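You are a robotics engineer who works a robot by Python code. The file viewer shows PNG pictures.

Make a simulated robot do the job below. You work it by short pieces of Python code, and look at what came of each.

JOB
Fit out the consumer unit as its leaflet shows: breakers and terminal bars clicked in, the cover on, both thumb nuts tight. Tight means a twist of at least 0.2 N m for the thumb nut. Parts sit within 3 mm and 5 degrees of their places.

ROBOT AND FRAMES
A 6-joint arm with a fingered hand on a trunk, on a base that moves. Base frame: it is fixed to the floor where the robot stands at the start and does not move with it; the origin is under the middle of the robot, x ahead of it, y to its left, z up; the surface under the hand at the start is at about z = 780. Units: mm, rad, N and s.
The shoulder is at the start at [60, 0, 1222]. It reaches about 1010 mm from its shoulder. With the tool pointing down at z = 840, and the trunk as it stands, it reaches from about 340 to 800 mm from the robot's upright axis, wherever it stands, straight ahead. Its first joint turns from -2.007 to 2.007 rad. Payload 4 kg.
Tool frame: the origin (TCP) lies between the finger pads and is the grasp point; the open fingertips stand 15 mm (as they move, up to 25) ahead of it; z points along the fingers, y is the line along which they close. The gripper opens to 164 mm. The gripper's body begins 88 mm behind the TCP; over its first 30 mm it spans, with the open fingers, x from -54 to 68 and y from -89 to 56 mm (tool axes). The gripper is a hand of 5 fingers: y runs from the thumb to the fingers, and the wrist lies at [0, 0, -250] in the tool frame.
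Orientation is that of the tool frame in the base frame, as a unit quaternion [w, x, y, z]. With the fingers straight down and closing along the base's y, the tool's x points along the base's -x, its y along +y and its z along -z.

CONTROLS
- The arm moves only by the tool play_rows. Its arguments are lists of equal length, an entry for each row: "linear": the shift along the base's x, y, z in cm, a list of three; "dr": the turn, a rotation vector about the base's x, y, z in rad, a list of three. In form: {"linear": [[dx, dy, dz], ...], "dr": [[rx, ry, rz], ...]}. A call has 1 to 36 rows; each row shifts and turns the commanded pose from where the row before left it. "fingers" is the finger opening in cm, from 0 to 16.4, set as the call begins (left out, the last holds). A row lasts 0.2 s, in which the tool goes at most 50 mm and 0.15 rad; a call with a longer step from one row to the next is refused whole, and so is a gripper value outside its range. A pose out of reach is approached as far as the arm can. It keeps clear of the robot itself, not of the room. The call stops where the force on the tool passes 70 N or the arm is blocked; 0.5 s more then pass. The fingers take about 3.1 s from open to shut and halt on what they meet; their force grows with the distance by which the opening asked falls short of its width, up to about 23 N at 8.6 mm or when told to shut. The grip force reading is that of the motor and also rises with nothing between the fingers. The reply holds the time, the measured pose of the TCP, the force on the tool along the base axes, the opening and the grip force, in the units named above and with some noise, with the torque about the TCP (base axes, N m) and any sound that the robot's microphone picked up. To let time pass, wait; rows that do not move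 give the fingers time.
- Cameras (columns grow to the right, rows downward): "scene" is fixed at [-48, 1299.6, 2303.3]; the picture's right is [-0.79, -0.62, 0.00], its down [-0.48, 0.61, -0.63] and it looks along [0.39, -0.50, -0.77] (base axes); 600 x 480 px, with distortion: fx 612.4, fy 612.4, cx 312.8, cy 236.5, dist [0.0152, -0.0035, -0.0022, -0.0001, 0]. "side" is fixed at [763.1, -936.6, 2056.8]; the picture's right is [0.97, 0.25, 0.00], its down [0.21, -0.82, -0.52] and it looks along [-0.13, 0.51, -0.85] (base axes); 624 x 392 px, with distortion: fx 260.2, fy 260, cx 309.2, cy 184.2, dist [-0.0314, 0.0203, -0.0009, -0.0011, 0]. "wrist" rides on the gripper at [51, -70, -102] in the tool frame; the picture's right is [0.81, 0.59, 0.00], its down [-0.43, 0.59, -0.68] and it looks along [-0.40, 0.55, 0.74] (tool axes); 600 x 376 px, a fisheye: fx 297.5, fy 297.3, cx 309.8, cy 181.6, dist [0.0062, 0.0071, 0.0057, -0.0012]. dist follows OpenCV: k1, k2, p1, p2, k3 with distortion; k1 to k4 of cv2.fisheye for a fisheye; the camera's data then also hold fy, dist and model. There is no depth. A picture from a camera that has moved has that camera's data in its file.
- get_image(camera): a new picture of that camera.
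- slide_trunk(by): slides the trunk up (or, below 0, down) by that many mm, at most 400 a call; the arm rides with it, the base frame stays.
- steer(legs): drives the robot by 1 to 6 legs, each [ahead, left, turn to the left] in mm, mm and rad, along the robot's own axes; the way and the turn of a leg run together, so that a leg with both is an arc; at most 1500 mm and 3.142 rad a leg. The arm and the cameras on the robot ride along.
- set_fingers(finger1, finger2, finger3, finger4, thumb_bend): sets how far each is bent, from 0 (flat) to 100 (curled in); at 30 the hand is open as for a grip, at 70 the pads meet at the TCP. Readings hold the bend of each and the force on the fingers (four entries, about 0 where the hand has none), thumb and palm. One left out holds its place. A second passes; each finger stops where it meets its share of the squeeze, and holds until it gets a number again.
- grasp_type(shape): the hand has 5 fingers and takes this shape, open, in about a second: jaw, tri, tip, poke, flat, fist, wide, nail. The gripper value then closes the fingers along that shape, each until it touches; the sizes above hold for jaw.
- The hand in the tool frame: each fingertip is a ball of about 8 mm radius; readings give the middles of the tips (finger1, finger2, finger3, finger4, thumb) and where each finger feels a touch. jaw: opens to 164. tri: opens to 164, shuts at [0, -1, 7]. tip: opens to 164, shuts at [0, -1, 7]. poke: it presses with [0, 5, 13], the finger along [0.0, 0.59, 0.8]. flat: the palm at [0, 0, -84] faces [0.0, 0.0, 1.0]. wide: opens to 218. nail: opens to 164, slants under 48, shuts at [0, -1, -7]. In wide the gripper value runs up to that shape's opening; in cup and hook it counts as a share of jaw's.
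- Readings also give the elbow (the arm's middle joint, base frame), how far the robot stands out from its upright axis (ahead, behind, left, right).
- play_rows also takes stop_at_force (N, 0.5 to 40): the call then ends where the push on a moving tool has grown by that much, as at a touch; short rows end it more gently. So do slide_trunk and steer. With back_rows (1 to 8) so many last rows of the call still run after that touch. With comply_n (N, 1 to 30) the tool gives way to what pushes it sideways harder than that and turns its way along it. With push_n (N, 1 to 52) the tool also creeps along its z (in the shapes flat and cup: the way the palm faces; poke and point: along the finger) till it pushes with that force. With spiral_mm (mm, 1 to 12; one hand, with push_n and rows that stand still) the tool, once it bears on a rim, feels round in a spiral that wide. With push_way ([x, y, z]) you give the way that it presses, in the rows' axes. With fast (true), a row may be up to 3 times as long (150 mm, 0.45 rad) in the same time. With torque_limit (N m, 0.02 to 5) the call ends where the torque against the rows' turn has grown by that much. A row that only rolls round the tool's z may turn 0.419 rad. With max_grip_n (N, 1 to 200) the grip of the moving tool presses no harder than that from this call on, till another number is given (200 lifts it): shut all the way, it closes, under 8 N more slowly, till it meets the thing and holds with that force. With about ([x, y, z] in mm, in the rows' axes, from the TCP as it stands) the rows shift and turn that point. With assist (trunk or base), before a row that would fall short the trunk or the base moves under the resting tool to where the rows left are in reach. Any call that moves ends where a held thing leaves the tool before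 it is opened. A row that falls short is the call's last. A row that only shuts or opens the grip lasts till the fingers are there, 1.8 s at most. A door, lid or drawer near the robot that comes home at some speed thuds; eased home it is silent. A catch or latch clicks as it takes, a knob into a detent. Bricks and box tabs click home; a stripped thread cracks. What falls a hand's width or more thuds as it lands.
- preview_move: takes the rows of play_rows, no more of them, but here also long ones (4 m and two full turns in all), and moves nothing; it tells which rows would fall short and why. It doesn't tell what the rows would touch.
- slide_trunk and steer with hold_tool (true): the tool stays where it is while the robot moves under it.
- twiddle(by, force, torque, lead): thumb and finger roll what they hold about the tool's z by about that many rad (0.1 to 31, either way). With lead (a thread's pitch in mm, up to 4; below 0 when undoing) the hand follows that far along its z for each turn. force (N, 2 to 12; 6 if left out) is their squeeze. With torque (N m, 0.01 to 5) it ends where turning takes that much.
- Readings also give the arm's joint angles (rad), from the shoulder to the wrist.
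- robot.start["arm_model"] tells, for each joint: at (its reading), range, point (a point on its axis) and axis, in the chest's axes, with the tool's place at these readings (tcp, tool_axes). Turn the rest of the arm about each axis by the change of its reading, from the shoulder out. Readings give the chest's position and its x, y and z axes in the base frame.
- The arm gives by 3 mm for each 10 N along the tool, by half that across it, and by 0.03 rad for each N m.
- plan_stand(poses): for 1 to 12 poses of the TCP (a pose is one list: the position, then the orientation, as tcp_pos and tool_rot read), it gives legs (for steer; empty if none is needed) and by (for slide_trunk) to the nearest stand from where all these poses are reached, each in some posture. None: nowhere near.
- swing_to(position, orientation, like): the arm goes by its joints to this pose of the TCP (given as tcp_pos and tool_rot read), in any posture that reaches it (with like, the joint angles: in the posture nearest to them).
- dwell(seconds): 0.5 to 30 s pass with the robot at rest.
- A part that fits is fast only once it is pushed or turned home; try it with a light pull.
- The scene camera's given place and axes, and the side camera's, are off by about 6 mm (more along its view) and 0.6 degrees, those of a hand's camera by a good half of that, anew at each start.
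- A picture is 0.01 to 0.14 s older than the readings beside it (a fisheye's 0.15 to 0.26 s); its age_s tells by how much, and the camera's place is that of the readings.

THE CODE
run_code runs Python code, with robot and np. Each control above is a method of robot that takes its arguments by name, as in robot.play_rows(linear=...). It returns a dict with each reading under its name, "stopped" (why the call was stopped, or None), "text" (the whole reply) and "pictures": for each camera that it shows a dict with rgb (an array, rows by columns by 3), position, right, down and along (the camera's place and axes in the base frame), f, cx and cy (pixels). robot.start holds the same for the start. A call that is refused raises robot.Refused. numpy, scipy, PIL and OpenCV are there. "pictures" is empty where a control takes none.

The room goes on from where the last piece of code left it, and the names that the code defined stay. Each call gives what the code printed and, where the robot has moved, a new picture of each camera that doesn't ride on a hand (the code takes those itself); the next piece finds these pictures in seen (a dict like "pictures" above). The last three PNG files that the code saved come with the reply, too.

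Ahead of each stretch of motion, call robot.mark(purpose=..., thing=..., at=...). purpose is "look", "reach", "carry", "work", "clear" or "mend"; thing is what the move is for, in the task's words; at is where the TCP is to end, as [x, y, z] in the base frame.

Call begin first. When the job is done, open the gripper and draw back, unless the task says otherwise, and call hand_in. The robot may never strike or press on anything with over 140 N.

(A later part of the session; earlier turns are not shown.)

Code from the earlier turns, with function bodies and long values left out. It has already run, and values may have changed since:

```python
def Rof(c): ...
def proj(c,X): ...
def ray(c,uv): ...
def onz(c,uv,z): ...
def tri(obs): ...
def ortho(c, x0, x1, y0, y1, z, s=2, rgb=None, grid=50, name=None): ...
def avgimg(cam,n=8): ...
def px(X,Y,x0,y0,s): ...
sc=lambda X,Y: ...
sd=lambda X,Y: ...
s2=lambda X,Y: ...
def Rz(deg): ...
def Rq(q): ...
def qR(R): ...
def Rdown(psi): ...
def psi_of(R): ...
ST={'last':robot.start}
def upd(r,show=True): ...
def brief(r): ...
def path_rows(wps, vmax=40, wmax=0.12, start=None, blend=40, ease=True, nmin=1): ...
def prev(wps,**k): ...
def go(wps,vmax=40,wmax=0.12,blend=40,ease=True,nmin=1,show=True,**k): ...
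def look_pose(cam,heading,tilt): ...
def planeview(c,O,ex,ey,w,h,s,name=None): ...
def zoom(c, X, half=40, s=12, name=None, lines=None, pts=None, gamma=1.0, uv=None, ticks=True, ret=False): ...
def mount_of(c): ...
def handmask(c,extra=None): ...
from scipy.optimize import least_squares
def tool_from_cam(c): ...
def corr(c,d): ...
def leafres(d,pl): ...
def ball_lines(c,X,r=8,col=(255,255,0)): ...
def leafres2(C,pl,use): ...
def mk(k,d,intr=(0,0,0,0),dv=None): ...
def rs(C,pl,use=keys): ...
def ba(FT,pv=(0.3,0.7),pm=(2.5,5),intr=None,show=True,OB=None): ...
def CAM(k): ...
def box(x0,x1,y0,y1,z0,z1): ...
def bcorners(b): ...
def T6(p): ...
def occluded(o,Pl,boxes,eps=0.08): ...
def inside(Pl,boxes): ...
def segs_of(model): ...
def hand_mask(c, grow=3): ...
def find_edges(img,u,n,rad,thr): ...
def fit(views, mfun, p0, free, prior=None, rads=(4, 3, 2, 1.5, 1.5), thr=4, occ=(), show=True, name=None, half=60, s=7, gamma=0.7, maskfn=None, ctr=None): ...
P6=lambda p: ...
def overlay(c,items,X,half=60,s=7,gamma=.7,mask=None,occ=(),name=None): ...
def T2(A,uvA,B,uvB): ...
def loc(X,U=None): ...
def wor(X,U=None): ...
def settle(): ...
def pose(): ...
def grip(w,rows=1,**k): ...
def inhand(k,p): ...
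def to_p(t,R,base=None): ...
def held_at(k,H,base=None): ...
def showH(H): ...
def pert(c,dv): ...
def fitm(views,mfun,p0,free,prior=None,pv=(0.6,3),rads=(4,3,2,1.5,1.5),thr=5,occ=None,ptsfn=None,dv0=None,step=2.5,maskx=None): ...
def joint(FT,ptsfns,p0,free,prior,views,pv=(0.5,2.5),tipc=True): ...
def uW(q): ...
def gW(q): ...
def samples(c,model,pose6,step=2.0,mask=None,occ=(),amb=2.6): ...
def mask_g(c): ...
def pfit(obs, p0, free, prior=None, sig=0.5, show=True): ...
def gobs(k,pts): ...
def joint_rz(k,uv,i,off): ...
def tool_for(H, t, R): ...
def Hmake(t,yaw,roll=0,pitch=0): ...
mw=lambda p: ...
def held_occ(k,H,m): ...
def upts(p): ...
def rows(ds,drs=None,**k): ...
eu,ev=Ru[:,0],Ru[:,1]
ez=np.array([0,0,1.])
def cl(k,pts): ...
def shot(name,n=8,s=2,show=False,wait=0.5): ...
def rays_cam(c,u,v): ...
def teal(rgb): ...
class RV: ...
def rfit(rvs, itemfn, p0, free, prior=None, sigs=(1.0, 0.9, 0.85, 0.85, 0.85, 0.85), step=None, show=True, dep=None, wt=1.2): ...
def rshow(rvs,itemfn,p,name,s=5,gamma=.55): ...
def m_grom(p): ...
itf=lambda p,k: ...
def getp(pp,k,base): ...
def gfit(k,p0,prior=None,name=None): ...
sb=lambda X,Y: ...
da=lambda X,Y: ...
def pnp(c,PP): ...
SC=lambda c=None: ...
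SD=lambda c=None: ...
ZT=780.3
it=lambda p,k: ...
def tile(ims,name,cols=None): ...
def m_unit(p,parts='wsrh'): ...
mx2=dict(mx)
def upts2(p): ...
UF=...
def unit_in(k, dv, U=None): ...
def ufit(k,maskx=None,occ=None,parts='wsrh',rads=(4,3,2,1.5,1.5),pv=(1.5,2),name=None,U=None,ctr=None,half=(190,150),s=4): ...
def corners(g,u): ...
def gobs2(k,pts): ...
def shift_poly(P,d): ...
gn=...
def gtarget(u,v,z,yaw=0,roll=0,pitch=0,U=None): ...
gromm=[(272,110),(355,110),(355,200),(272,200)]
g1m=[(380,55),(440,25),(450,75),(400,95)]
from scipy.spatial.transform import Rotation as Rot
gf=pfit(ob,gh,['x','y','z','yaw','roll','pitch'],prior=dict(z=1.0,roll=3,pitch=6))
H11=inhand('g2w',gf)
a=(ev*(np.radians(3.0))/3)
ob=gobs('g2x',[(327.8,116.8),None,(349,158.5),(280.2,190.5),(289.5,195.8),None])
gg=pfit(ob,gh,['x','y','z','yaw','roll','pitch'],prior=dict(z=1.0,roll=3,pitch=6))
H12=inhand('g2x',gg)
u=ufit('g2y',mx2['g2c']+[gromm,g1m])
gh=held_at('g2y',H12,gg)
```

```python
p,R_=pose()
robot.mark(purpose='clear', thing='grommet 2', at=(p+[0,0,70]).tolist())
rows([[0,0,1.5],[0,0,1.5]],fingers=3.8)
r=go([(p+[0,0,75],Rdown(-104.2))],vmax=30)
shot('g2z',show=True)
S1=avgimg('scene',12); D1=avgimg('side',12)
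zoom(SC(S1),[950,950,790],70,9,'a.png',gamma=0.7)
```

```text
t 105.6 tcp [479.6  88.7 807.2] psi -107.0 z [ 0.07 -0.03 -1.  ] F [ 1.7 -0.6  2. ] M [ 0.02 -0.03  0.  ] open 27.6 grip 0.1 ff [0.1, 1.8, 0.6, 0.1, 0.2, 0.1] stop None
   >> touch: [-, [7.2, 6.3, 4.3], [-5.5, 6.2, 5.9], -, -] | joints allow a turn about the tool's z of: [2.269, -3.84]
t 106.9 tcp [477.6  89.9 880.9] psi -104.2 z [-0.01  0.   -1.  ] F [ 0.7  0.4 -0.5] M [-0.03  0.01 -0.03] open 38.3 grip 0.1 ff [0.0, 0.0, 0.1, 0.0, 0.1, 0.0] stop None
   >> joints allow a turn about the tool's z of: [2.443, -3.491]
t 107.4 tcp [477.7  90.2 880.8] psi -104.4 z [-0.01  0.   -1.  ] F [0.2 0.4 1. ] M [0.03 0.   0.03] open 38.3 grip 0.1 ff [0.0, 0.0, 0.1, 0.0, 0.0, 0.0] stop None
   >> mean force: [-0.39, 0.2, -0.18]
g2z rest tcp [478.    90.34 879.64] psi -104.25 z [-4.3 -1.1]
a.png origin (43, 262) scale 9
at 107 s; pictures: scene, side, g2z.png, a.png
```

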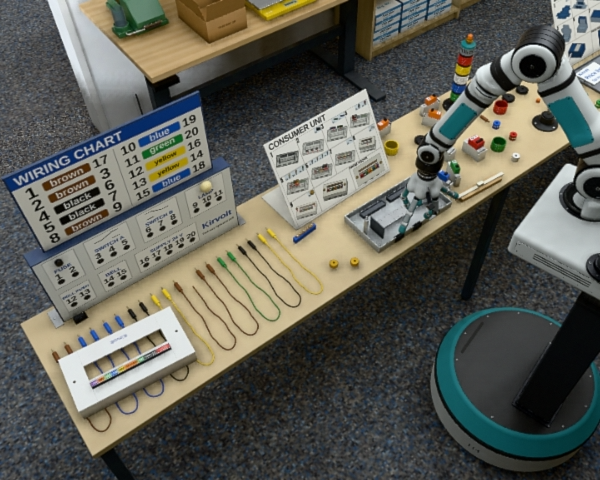

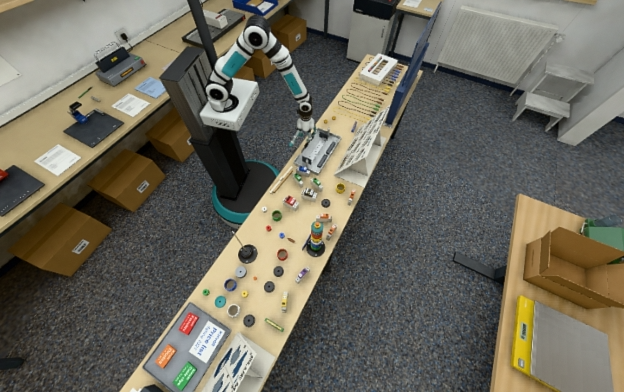

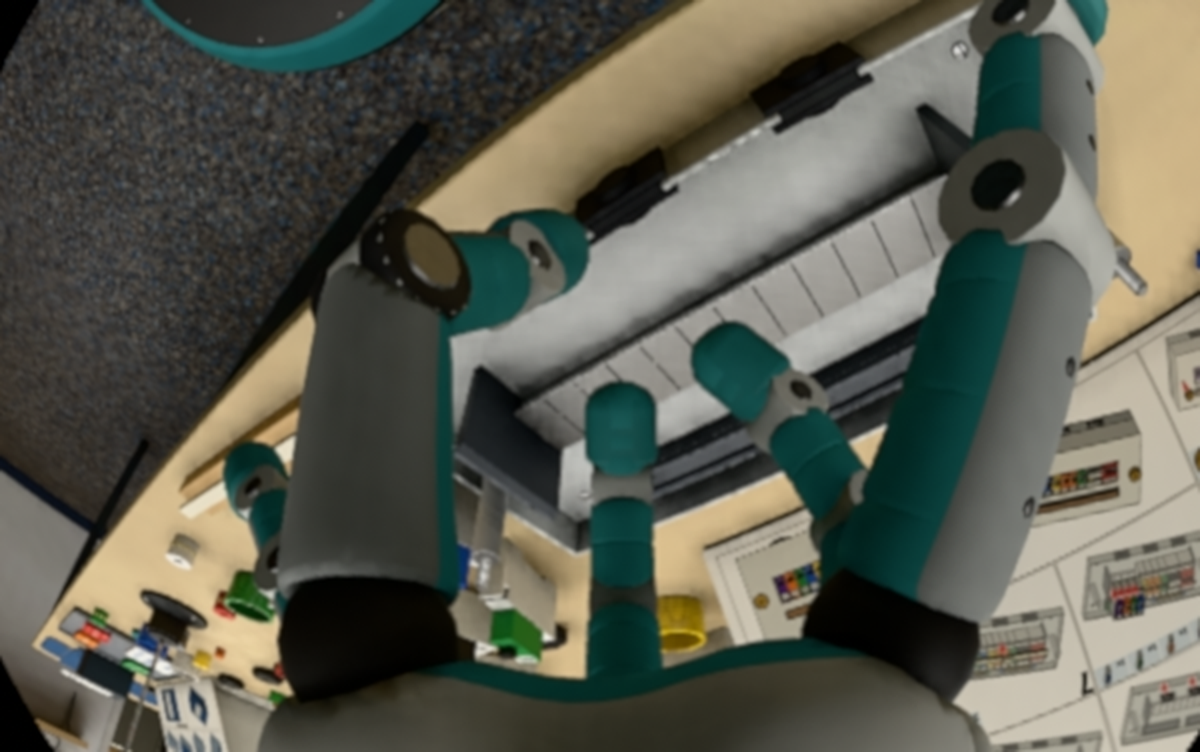

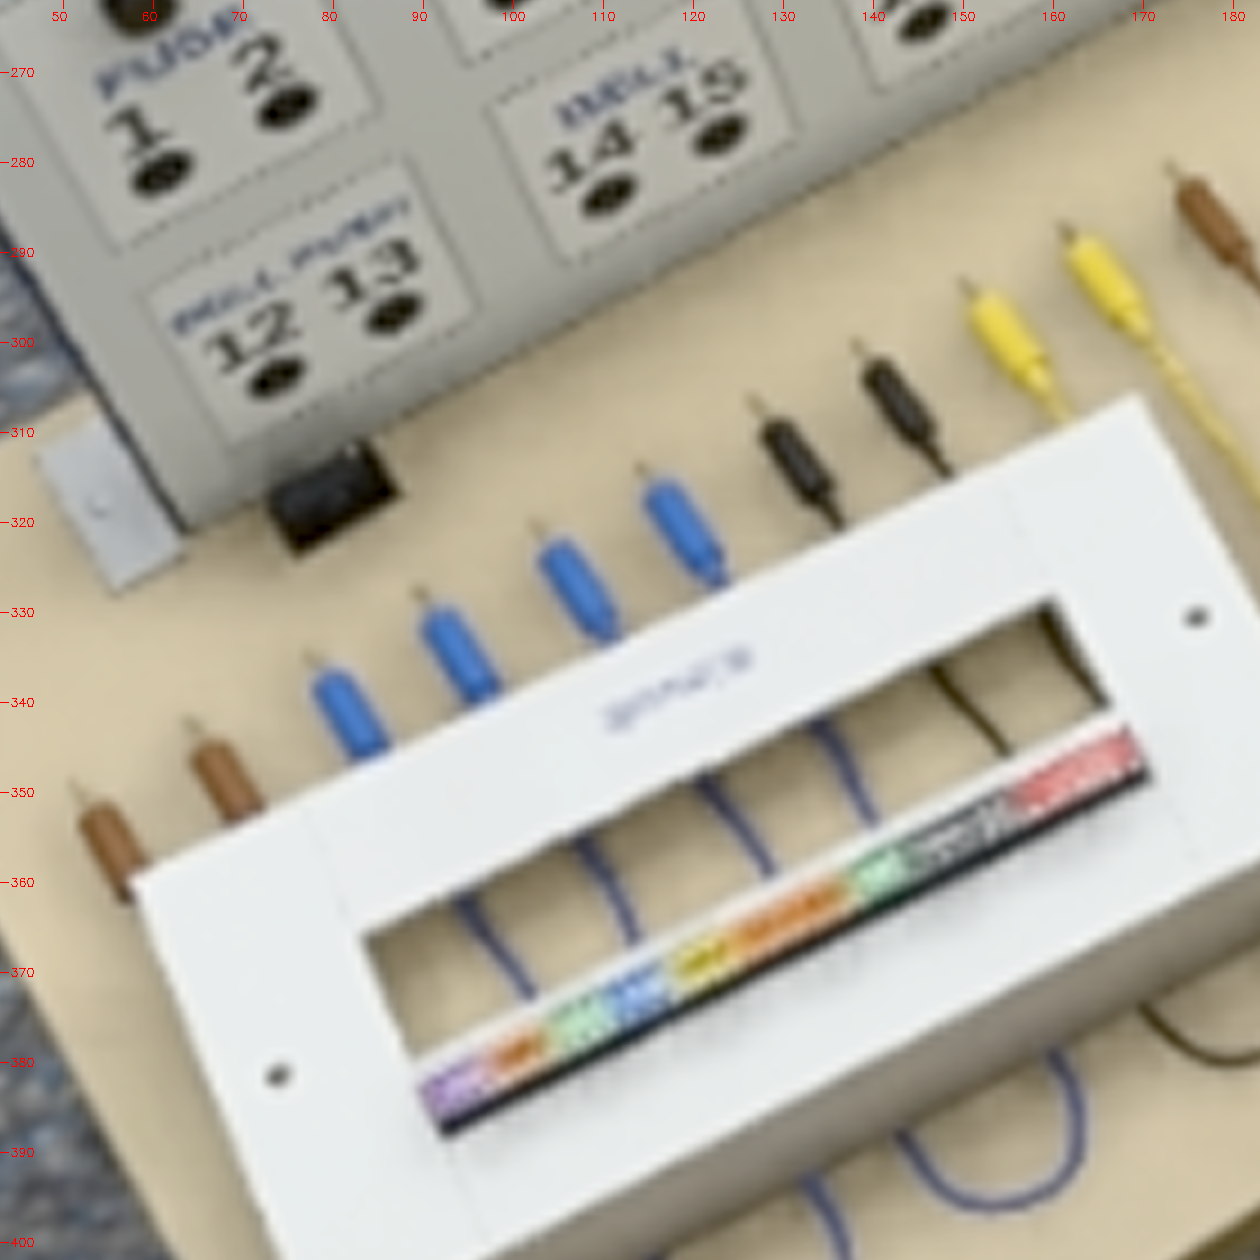

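```python
cs=SC(S1); cd=SD(D1)
for uv in [(76,323.8),(87.6,316.8),(63.6,321.4),(120,293.6),(165,270.5),(53,352),(67,344),(78,336)]:
    X=onz(cs,uv,ZT); print(uv,X.round(1),loc(X,UF).round(1))
zoom(cs,[1065,970,790],22,28,'a.png',gamma=0.5)
zoom(cs,[1000,700,950],150,4,'b.png',gamma=0.8)
zoom(cd,[1000,800,850],60,10,'c.png',gamma=0.8)
```

```text
(76, 323.8) [1061.4  993.1  780.3] [-1017.8   258.9     0.5]
(87.6, 316.8) [1053.9  957.5  780.3] [-981.5  260.3    0.5]
(63.6, 321.4) [1096.1 1009.8  780.3] [-1042.5   288.4     0.5]
(120, 293.6) [1042.2  846.2  780.3] [-870.7  276.3    0.5]
(165, 270.5) [998.9 704.7 780.3] [-723.   269.     0.5]
(53, 352) [1038.4 1090.1  780.3] [-1106.3   212.7     0.5]
(67, 344) [1028.2 1050.4  780.3] [-1065.3   212.6     0.5]
(78, 336) [1024.6 1015.2  780.3] [-1030.2   217.7     0.5]
a.png origin (59, 294) scale 28
b.png origin (5, 84) scale 4
c.png origin (339, 21) scale 10
at 107 s; pictures: a.png, b.png, c.png
```

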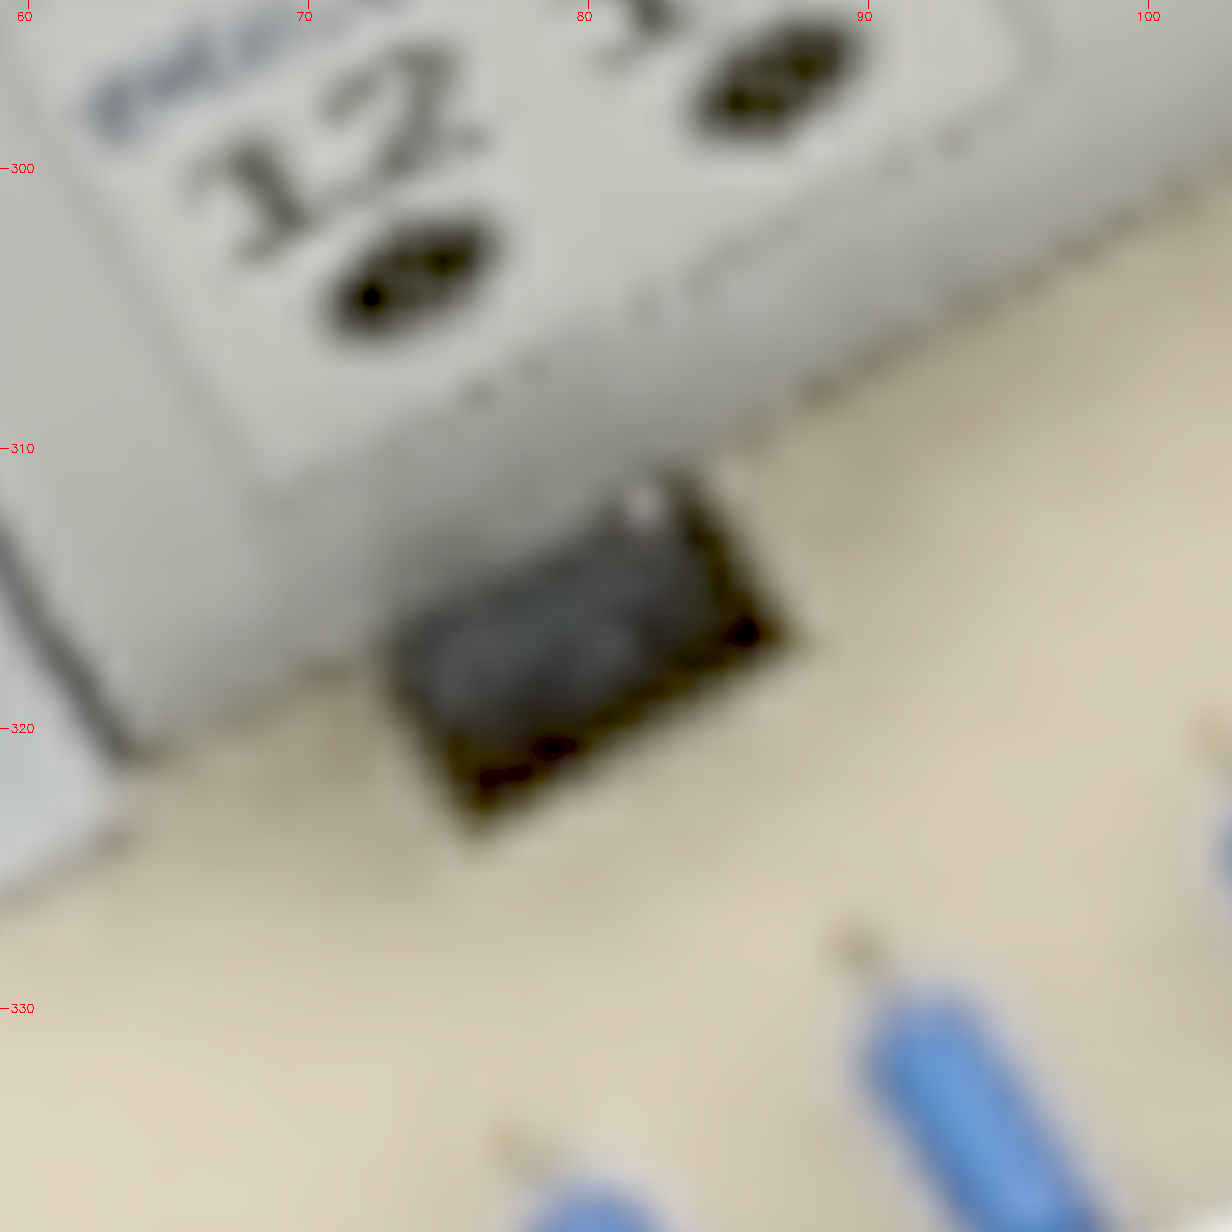

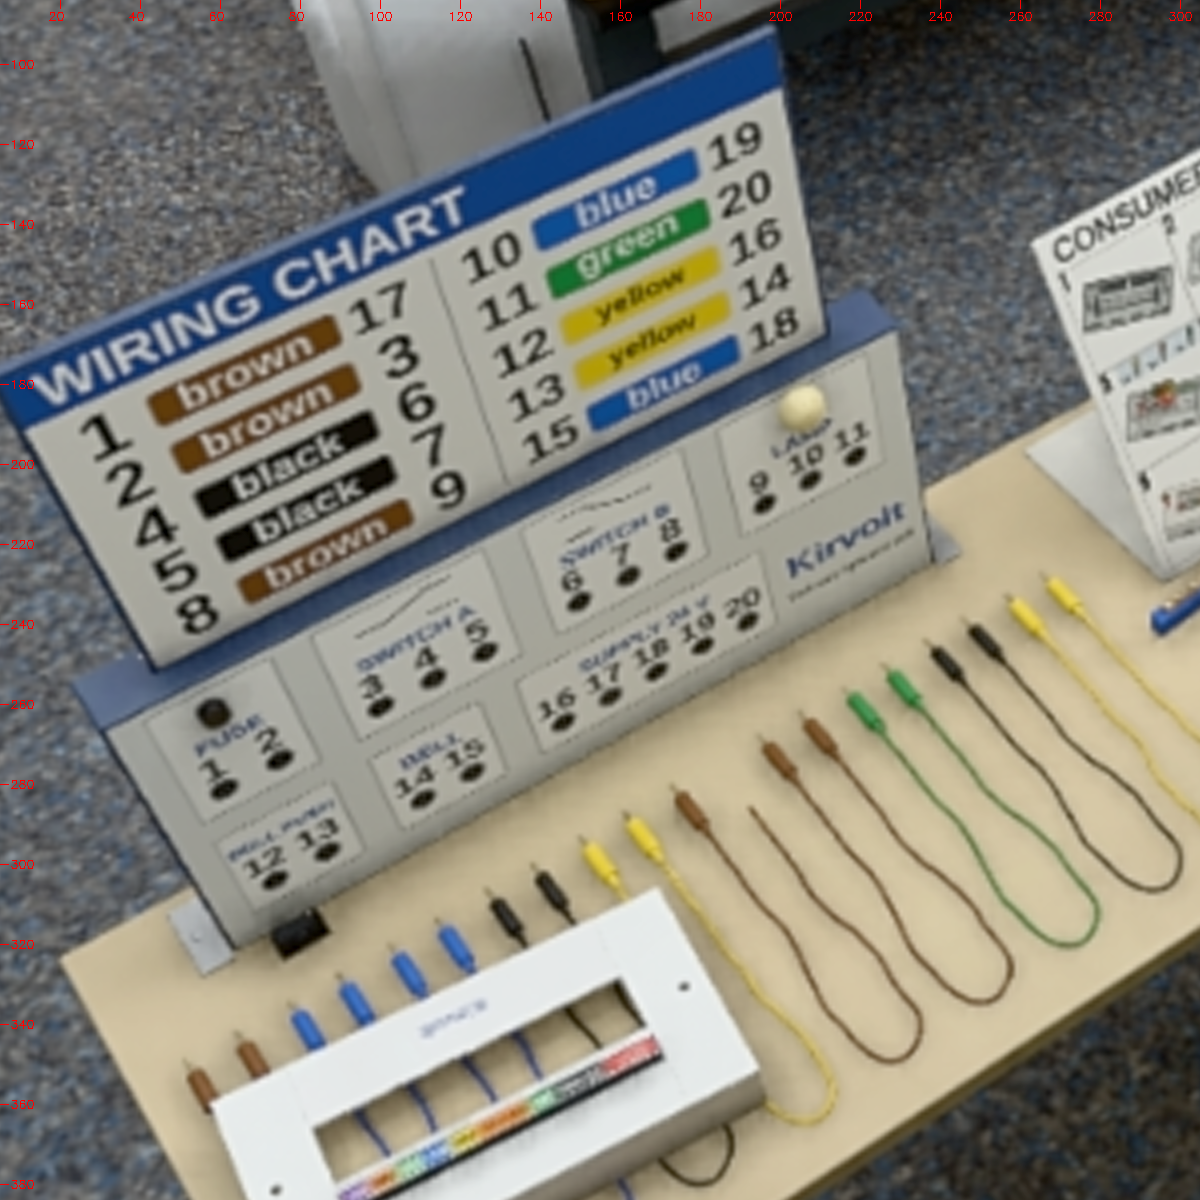

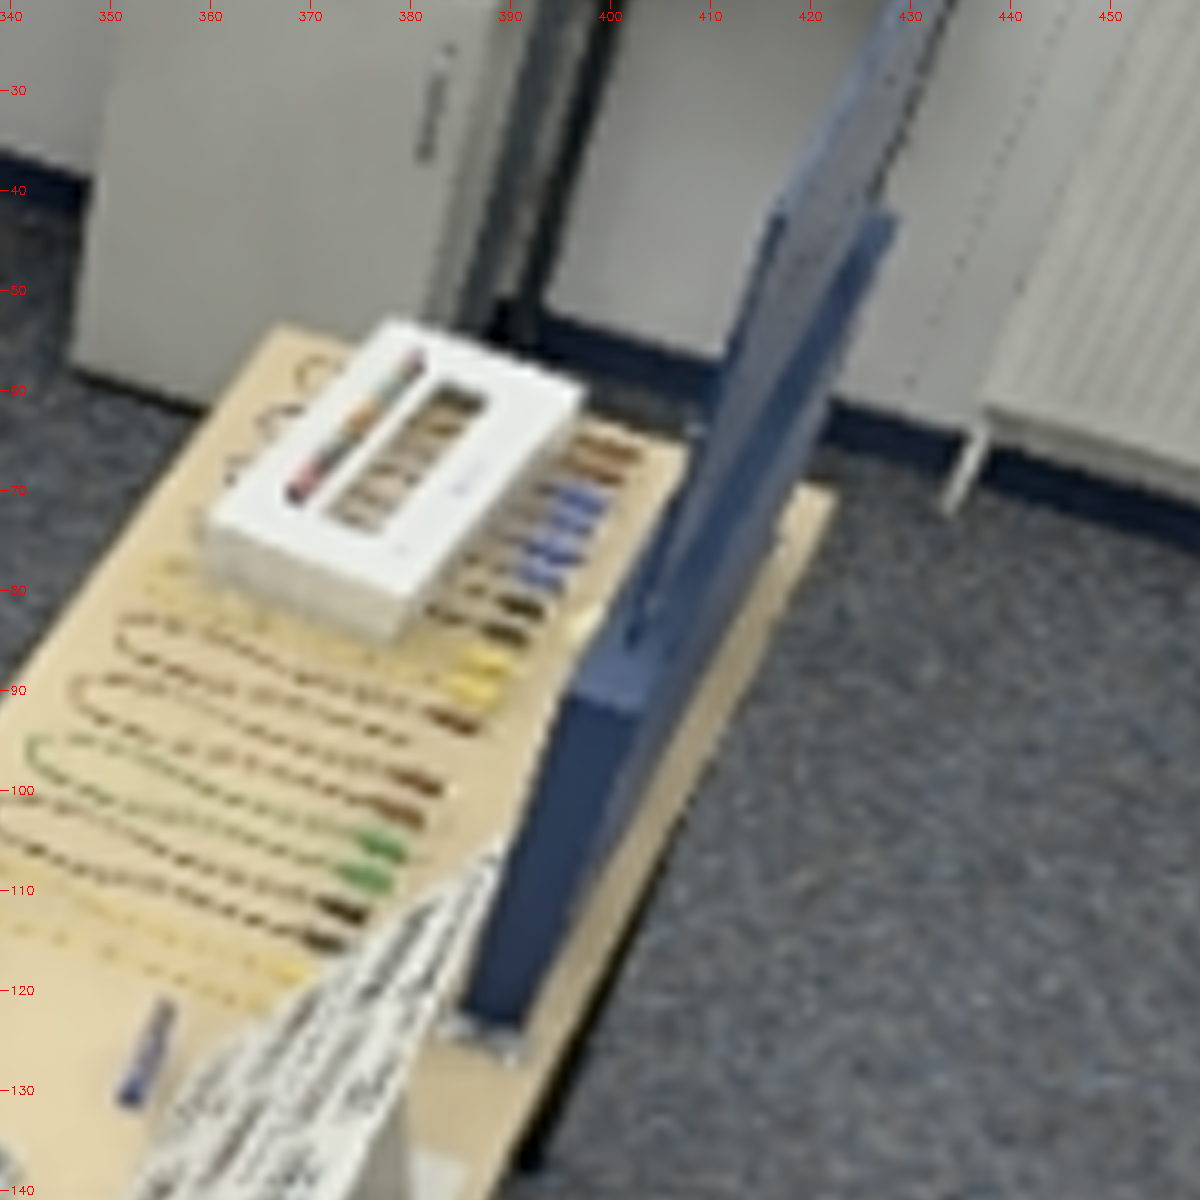

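```python
am=robot.start['arm_model']; print(am)
for nm,uv in [('leg',(467,298)),('leg2',(120,478))]:
    X=onz(cs,uv,0); print(nm,X.round(0),loc(X,UF).round(0))
# cover corners by two views
for a,b in [((169,305.5),(379.3,81.3)),((57.5,359.5),(397.3,60)),((196,348),(359.5,73.3))]:
    X=tri([(cs,a),(cd,b)]); print(X, loc(X[0] if isinstance(X,tuple) else X,UF))
for uv in [(150,205),(130,215),(60,275),(215,135),(280,75)]:
    X=onz(cd,uv,0); print(uv,X.round(0),loc(X,UF).round(0))
```

```text
{'at': [0.99327, 0.26634, 0.0, 1.92021, -0.00017, 0.95504, -2.56406], 'range': [[-1.95477, 1.95477], [-0.31416, 2.70526], [0.0, 0.0], [0.03491, 2.56563], [-2.86234, 2.86234], [-1.41372, 1.41372], [-3.00197, 3.00197]], 'point': [[59.4, 0.6, -99.6], [59.3, 0.6, 0.4], [74.5, -22.7, 102.5], [130.4, -108.5, 330.5], [200.3, -215.8, 287.7], [322.9, -403.9, 129.1], [322.9, -403.9, 59.1]], 'axis': [[0.0005, -0.0005, -1.0], [0.8378, 0.5459, 0.0002], [0.0, 0.0, 0.0], [0.8378, 0.5459, 0.0002], [0.446, -0.6842, -0.577], [0.8378, 0.546, 0.0001], [0.0005, -0.0006, -1.0]], 'slides': [False, False, False, False, False, False, False], 'tcp': [323.0, -404.1, -120.9], 'tool_axes': [[-1.0, 0.0, -0.0005], [0.0, 1.0, -0.0006], [0.0005, -0.0006, -1.0]]}
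leg [ 354. -324.    0.] [ 432. -104. -780.]
leg2 [ 974. 1155.    0.] [-1153.   134.  -780.]
(array([863.94, 800.61, 824.67]), [array([1.2, 0.7]), array([ 0.5, -0.2])]) [-782.83  114.64   44.87]
(array([ 974.63, 1102.58,  825.67]), [array([0.9, 0.5]), array([ 0.3, -0.2])]) [-1102.72   147.87    45.87]
(array([706.17, 852.13, 827.98]), [array([0.8, 0.4]), array([ 0.3, -0.1])]) [-794.08  -50.94   48.18]
(150, 205) [-873. -269.    0.] [  680. -1307.  -780.]
(130, 215) [-989. -400.    0.] [  836. -1387.  -780.]
(60, 275) [-1207.  -979.     0.] [ 1450. -1457.  -780.]
(215, 135) [-665.  640.    0.] [ -252. -1328.  -780.]
(280, 75) [-304. 1771.    0.] [-1437. -1256.  -780.]
at 107 s; pictures: none, as the robot has not moved
```

```python
AP=np.array(am['point']);AA=np.array(am['axis']);AT=np.array(am['at']);RNG=np.array(am['range'])
def fk(q,full=False):
    R=np.eye(3);t=np.zeros(3);pts=[]
    for i in range(7):
        pts.append(R@AP[i]+t)
        if i==2: continue
        Ri=Rot.from_rotvec(AA[i]/np.linalg.norm(AA[i])*(q[i]-AT[i])).as_matrix()
        t=R@(AP[i]-Ri@AP[i])+t; R=R@Ri
    p=R@np.array(am['tcp'])+t; Rt=R@np.array(am['tool_axes']).T
    return (p,Rt,pts) if full else (p,Rt)
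q=ST['last']['joint angles']; p,Rt=fk(q); print(p+ST['last']['chest position'],psi_of(Rt),Rt[:,2],q)
def ik(p,R,base=(0,0,0),zc=1222,q0=None):
    Rb=Rz(base[2]) if False else Rot.from_rotvec([0,0,base[2]]).as_matrix()
    pc=Rb.T@(np.array(p)-[base[0],base[1],zc]); Rc=Rb.T@R
    q0=np.array(ST['last']['joint angles'] if q0 is None else q0,float); idx=[0,1,3,4,5,6]
    def f(x):
        q=q0.copy();q[idx]=x;a,b=fk(q)
        return np.r_[a-pc,200*Rot.from_matrix(b@Rc.T).as_rotvec()]
    x0=np.clip(q0[idx],RNG[idx,0]+1e-3,RNG[idx,1]-1e-3)
    s=least_squares(f,x0,bounds=(RNG[idx,0],RNG[idx,1])); q=q0.copy();q[idx]=s.x
    return q,np.linalg.norm(s.fun)
def Rtilt(psi,fw=0,side=0):
    # tool z tilted toward tool +y by fw (deg), toward tool +x by side
    return Rdown(psi)@Rot.from_rotvec([-np.radians(fw),0,0]).as_matrix()@Rot.from_rotvec([0,np.radians(side),0]).as_matrix()
print(Rtilt(-104.2,25)[:,2])
def B(u,v,h=0): w=wor([u,v,0],UF); return (w[0],w[1],h)
print(loc([0,0,0],UF))
for st in [(-650,-510),(-720,-510),(-800,-540),(-900,-560)]:
    for z in (900,802):
        q,e=ik(wor([-1000,262,z-780],UF),Rtilt(-102,25),B(*st)); print(st,z,q.round(2),round(e,1))
for st in [(-250,-620),(-200,-600),(-300,-580),(-150,-660)]:
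    print(st)
    for nm,X,R in [('notch',[75,-83,25],Rtilt(-104.2,22)),('notch hi',[75,-83,100],Rtilt(-104.2,22)),('notch up',[75,-83,50],Rtilt(-104.2,0)),('blue',[-294,123,25],Rtilt(-96,0)),('hold',[-58,60,30],Rtilt(-104.2,0))]:
        q,e=ik(wor(X,UF),R,B(*st)); print('  ',nm,q.round(2),round(e,1))
```

```text
[477.73  91.19 883.08] -104.20209794876727 [-0.  0. -1.] [-0.211, 0.609, 0.0, 2.133, 0.003, 0.403, 0.456]
[ 0.41 -0.1  -0.91]
[ 205.25 -526.5  -779.81]
(-650, -510) 900 [-0.25  1.17  0.    1.02 -0.34  0.59  0.71] 0.0
(-650, -510) 802 [-0.25  1.38  0.    0.87 -0.38  0.53  0.75] 0.0
(-720, -510) 900 [-0.16  1.07  0.    1.2  -0.33  0.48  0.63] 0.0
(-720, -510) 802 [-0.16  1.28  0.    1.08 -0.39  0.4   0.7 ] 0.0
(-800, -540) 900 [-0.03  1.08  0.    1.19 -0.22  0.46  0.42] 0.0
(-800, -540) 802 [-0.03  1.28  0.    1.07 -0.27  0.38  0.47] 0.0
(-900, -560) 900 [ 0.13  1.08  0.    1.19 -0.08  0.44  0.15] 0.0
(-900, -560) 802 [ 0.13  1.28  0.    1.07 -0.1   0.36  0.17] 0.0
(-250, -620)
   notch [ 0.97  0.97  0.    1.75 -2.04 -0.28  1.37] 0.0
   notch hi [ 0.97  0.79  0.    1.82 -2.3  -0.34  1.64] 0.0
   notch up [ 0.86  0.99  0.    1.51 -0.    0.64 -0.62] 0.0
   blue [ 0.21  1.29  0.    0.97  0.    0.88 -0.1 ] 0.0
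   hold [ 0.57  1.19  0.    1.16  0.    0.79 -0.32] 0.0
(-200, -600)
   notch [ 0.92  0.91  0.    1.91 -1.63 -0.24  1.  ] 0.0
   notch hi [ 0.92  0.72  0.    1.99 -2.06 -0.27  1.44] 0.0
   notch up [ 0.81  0.91  0.    1.69 -0.    0.54 -0.56] 0.0
   blue [ 0.13  1.24  0.    1.07  0.    0.83 -0.03] 0.0
   hold [ 0.5   1.11  0.    1.33  0.    0.7  -0.26] 0.0
(-300, -580)
   notch [ 1.09  0.98  0.    1.72 -2.11 -0.33  1.33] 0.0
   notch hi [ 1.09  0.81  0.    1.8  -2.32 -0.39  1.55] 0.0
   notch up [ 0.97  0.99  0.    1.51 -0.    0.63 -0.73] 0.0
   blue [ 0.28  1.18  0.    1.21  0.    0.76 -0.18] 0.0
   hold [ 0.66  1.14  0.    1.26  0.    0.74 -0.42] 0.0
(-150, -660)
   notch [ 0.76  0.94  0.    1.84 -1.73 -0.19  1.25] 0.0
   notch hi [ 0.76  0.75  0.    1.91 -2.2  -0.23  1.73] 0.0
   notch up [ 0.68  0.97  0.    1.58 -0.    0.6  -0.43] 0.0
   blue [0.07 1.56 0.   0.44 0.   1.14 0.03] 0.0
   hold [ 0.41  1.23  0.    1.07  0.    0.83 -0.16] 0.0
at 107 s; pictures: none, as the robot has not moved
```

```python
def drive_to(u,v,h=None,**k):
    x,y,hd=ST['last']['robot x, y, heading']; w=wor([u,v,0],UF)
    d=Rot.from_rotvec([0,0,-hd]).as_matrix()@np.array([w[0]-x,w[1]-y,0])
    print('leg',d.round(1))
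    r=upd(robot.steer(legs=[[float(d[0]),float(d[1]),0.0 if h is None else float(h-hd)]],**k)); print(r['robot x, y, heading'],loc(list(r['robot x, y, heading'][:2])+[0],UF)); return r
robot.mark(purpose='reach', thing='grommet 3', at=[1060,974,802])
r=drive_to(-720,-510)
shot('g3a',show=True)
```

```text
leg [249.  892.5   0. ]
t 112.3 tcp [ 722.7 1001.1  880.7] psi -104.2 z [-0.01  0.   -1.  ] F [-0.5  0.2  1. ] M [0.02 0.01 0.05] open 38.3 grip 0.0 ff [0.0, 0.0, 0.0, 0.1, 0.0, 0.2] stop None
[244.4, 903.5, 0.01] [-730.6  -511.21 -779.81]
t 112.9 tcp [ 723.7 1002.3  881.3] psi -104.2 z [-0.01  0.   -1.  ] F [0.2 0.2 0.4] M [ 0.01  0.01 -0.01] open 38.3 grip 0.0 ff [0.0, 0.0, 0.1, 0.1, 0.1, 0.0] stop None
   >> mean force: [-0.58, -0.11, 0.01]
g3a rest tcp [ 722.95 1002.73  881.72] psi -104.26 z [-4.6 -1. ]
at 113 s; pictures: scene, side, g3a.png
```

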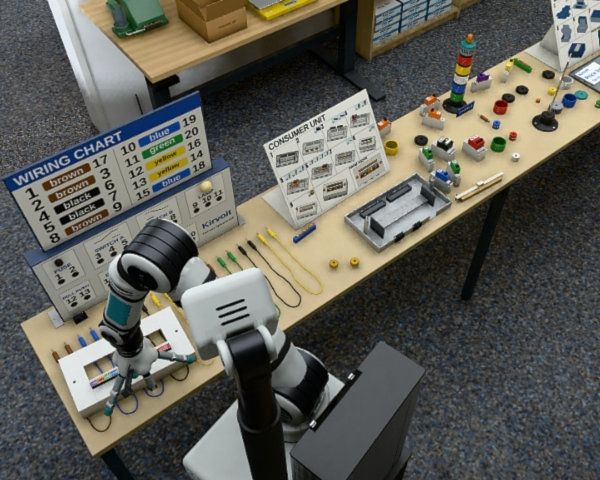

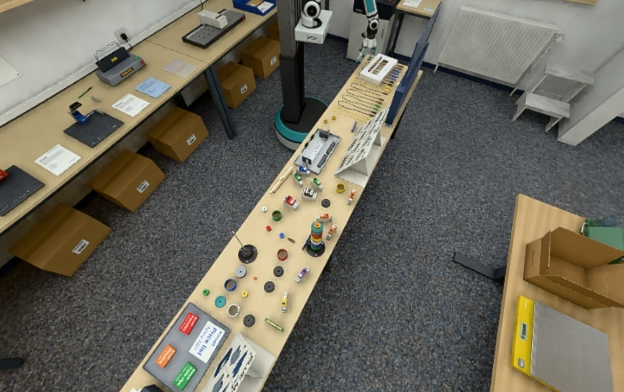

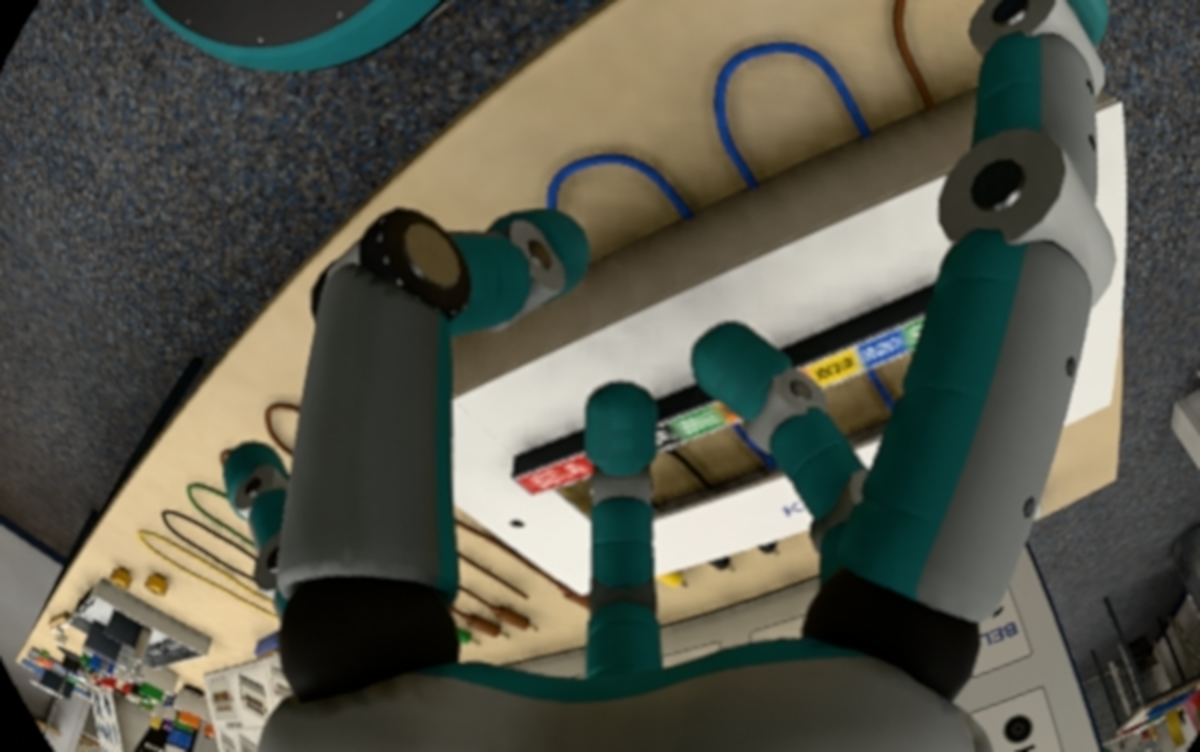

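```python
S2=avgimg('scene',16); D2=avgimg('side',16)
Rt=Rtilt(-103.5,25)
w1=wor([-970,60,115],UF); w2=wor([-1000,225,85],UF)
wps=[(w1,Rtilt(-103.5,14)),(w2,Rt)]
prev(wps)
r=go(wps,vmax=40)
r=upd(robot.set_fingers(finger1=0,finger2=61,finger3=61,finger4=0,thumb_bend=58))
print(r['fingertips'],r['bend'])
shot('g3b',show=True,wait=0)
```

```text
10 rows: every row is in reach
fingertips at the last pose, as now bent (base frame): [[1014.0, 1101.0, 859.0], [1050.0, 993.0, 867.0], [1042.0, 962.0, 868.0], [961.0, 882.0, 858.0], [1003.0, 988.0, 846.0]]
t 115.3 tcp [1023.5  981.5  863.4] psi -103.2 z [ 0.41 -0.1  -0.91] F [ 0.1 -0.5 -0.8] M [-0.02 -0.05  0.06] open 38.3 grip 0.0 ff [0.1, 0.0, 0.0, 0.0, 0.0, 0.0] stop None
   >> joints allow a turn about the tool's z of: [2.094, -3.84]
t 116.1 tcp [1023.7  981.7  863.9] psi -103.2 z [ 0.41 -0.1  -0.91] F [-0.5  0.1  0.5] M [0.   0.01 0.02] open 97.3 grip 0.1 ff [0.0, 0.0, 0.0, 0.0, 0.1, 0.0] stop None
   >> mean force: [-0.19, -0.07, 0.12]
[[111.0, -35.6, -10.2], [16.4, 20.9, 5.7], [-15.1, 22.1, 6.2], [-116.6, -38.6, -15.4], [0.6, -35.2, 7.1]] [5.0, 61.0, 61.0, 0.0, 57.0]
g3b rest tcp [1024.89  980.78  864.  ] psi -103.24 z [413.3 -98.4]
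at 116 s; pictures: scene, side, g3b.png
```

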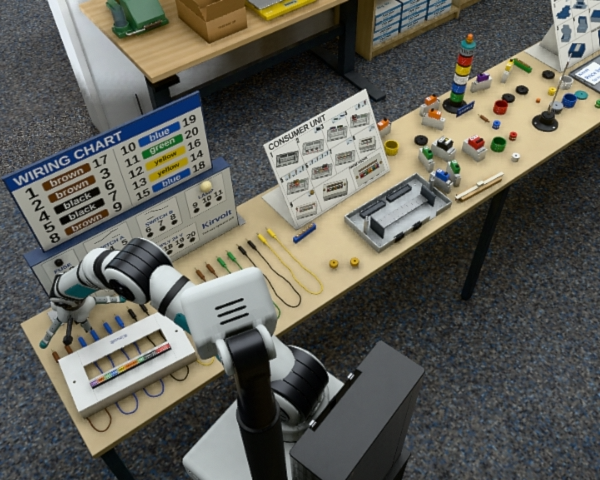

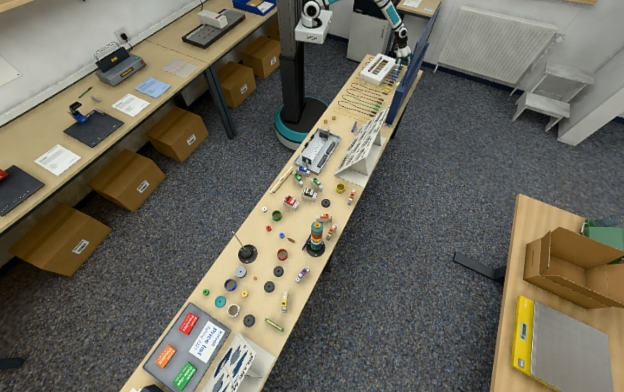

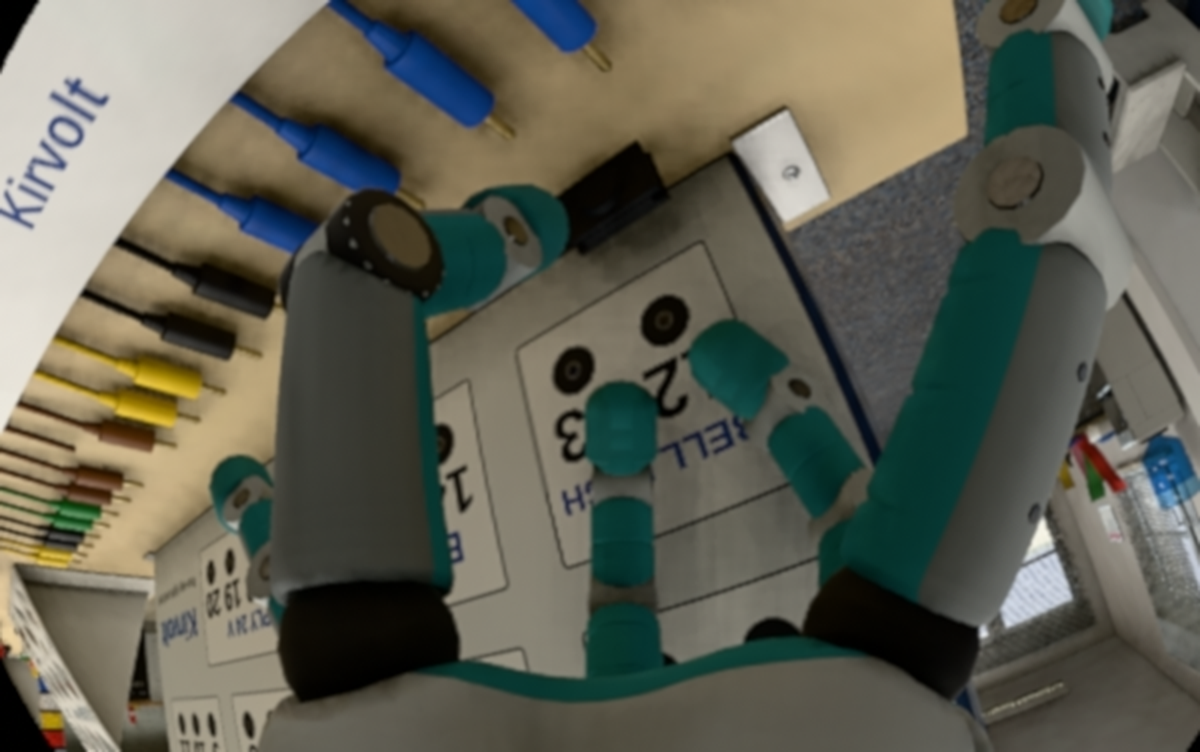

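```python
zoom(CAM('g3b'),[1062,975,790],62,9,'a.png',gamma=0.45)
```

```text
a.png origin (253, 34) scale 9
at 116 s; pictures: a.png
```

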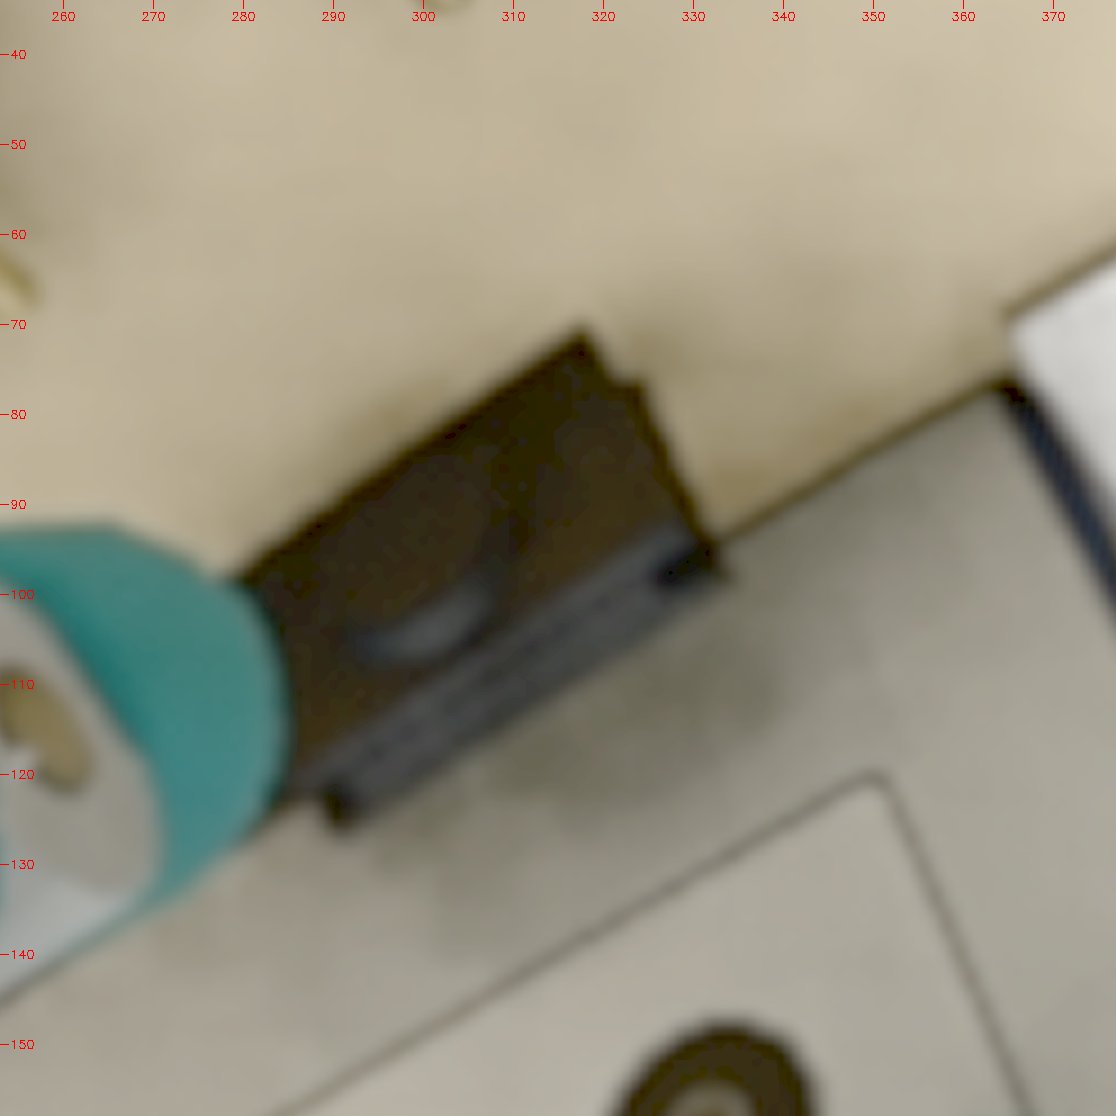

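```python
g0=dict(gn); g0.update(roll=0,pitch=0,z=ZT,x=1062,y=974,yaw=77)
ob=gobs('g3b',[(317.8,69.3),(324,76),(334.3,98),None,(291,127),None])
g3=pfit(ob,g0,['x','y','yaw']); g3z=pfit(ob,g0,['x','y','yaw','z'])
c=CAM('g3b')
print(loc([g3['x'],g3['y'],ZT],UF))
for uv in [(364,75.5),(335,93.3),(281,127),(253,145),(216,171),(104,255),(76,277)]:
    X=onz(c,uv,ZT); print(uv,loc(X,UF).round(1))
# board face: sockets by two views
for a,b in [((73.5,303.7),(332.7,160)),((86.5,296.8),(286.7,185.2))]:
    X=tri([(cs,a),(c,b)]); print(loc(X[0],UF),X[1])
```

```text
pfit x=1054.52(0.27) y=970.86(0.21) yaw=76.88(0.82) res [0.3, 0.0, -0.8, -1.4, 0.5, 1.4, 0.1, 0.0]
pfit x=1056.21(1.23) y=969.84(0.75) yaw=76.75(0.83) z=778.49(1.28) res [0.3, 0.3, -0.9, -1.2, 0.3, 1.3, 0.3, -0.5]
[-994.63  257.64    0.49]
(364, 75.5) [-1036.    282.9     0.5]
(335, 93.3) [-1009.9   283.5     0.5]
(281, 127) [-957.6  283.5    0.5]
(253, 145) [-927.   283.2    0.5]
(216, 171) [-878.1  284.2    0.5]
(104, 255) [-592.1  285.9    0.5]
(76, 277) [-422.7  284.9    0.5]
[-993.74  282.21   54.07] [array([1.3, 0.1]), array([5. , 0.4])]
[-955.55  278.72   56.68] [array([1.1, 0.4]), array([4.3, 1.3])]
at 116 s; pictures: none, as the robot has not moved
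```

```python
Rt=Rtilt(-103.1,21)
G3=np.array([g3['x'],g3['y'],ZT]); yv=Rdown(-103.1)[:,1]
tg=G3-7.5*yv+[0,0,46]
r=go([(tg+[0,0,12]-4*yv,Rt),(tg,Rt)],vmax=20,fingers=2.6,stop_at_force=4)
print(r['fingertips'])
shot('g3c',show=True)
overlay('g3c',[(m_grom(g3),P6(g3))],G3+[0,0,10],55,10,0.45,name='a.png')
```

```text
t 118.3 tcp [1040.4  975.7  835.9] psi -103.5 z [ 0.35 -0.09 -0.93] F [-3.2  0.5 -1. ] M [-0.03 -0.15 -0.11] open 27.1 grip 0.0 ff [0.1, 0.3, 2.6, 0.1, 0.0, 0.1] stop stopped in row 4: the force on the tool changed by as much as was asked; the commanded pose now lies on the row's line, as far along as the tool got
   >> touch: [-, -, [-31.7, 51.0, -35.3], -, -] | joints allow a turn about the tool's z of: [2.443, -3.491] | stopped in row 4: the force on the tool changed by as much as was asked; the commanded pose now lies on the row's line, as far along as the tool got
[[109.1, -35.4, -7.3], [12.8, 16.2, 6.7], [-13.6, 15.4, 5.7], [-109.6, -36.3, -8.3], [0.2, -21.7, 6.7]]
t 118.8 tcp [1040.5  975.7  836. ] psi -103.7 z [ 0.35 -0.09 -0.93] F [-4.8  0.5 -0.7] M [ 0.   -0.25 -0.08] open 26.9 grip 0.0 ff [0.1, 0.8, 3.5, 0.0, 0.0, 0.1] stop None
   >> mean force: [-3.93, 0.86, -0.4] | touch: [-, [31.2, 51.3, -34.9], [-30.9, 51.1, -35.3], -, -]
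g3c rest tcp [1041.39  975.9   835.39] psi -103.65 z [349.3 -85.4]
at 119 s; pictures: scene, side, g3c.png, a.png
```

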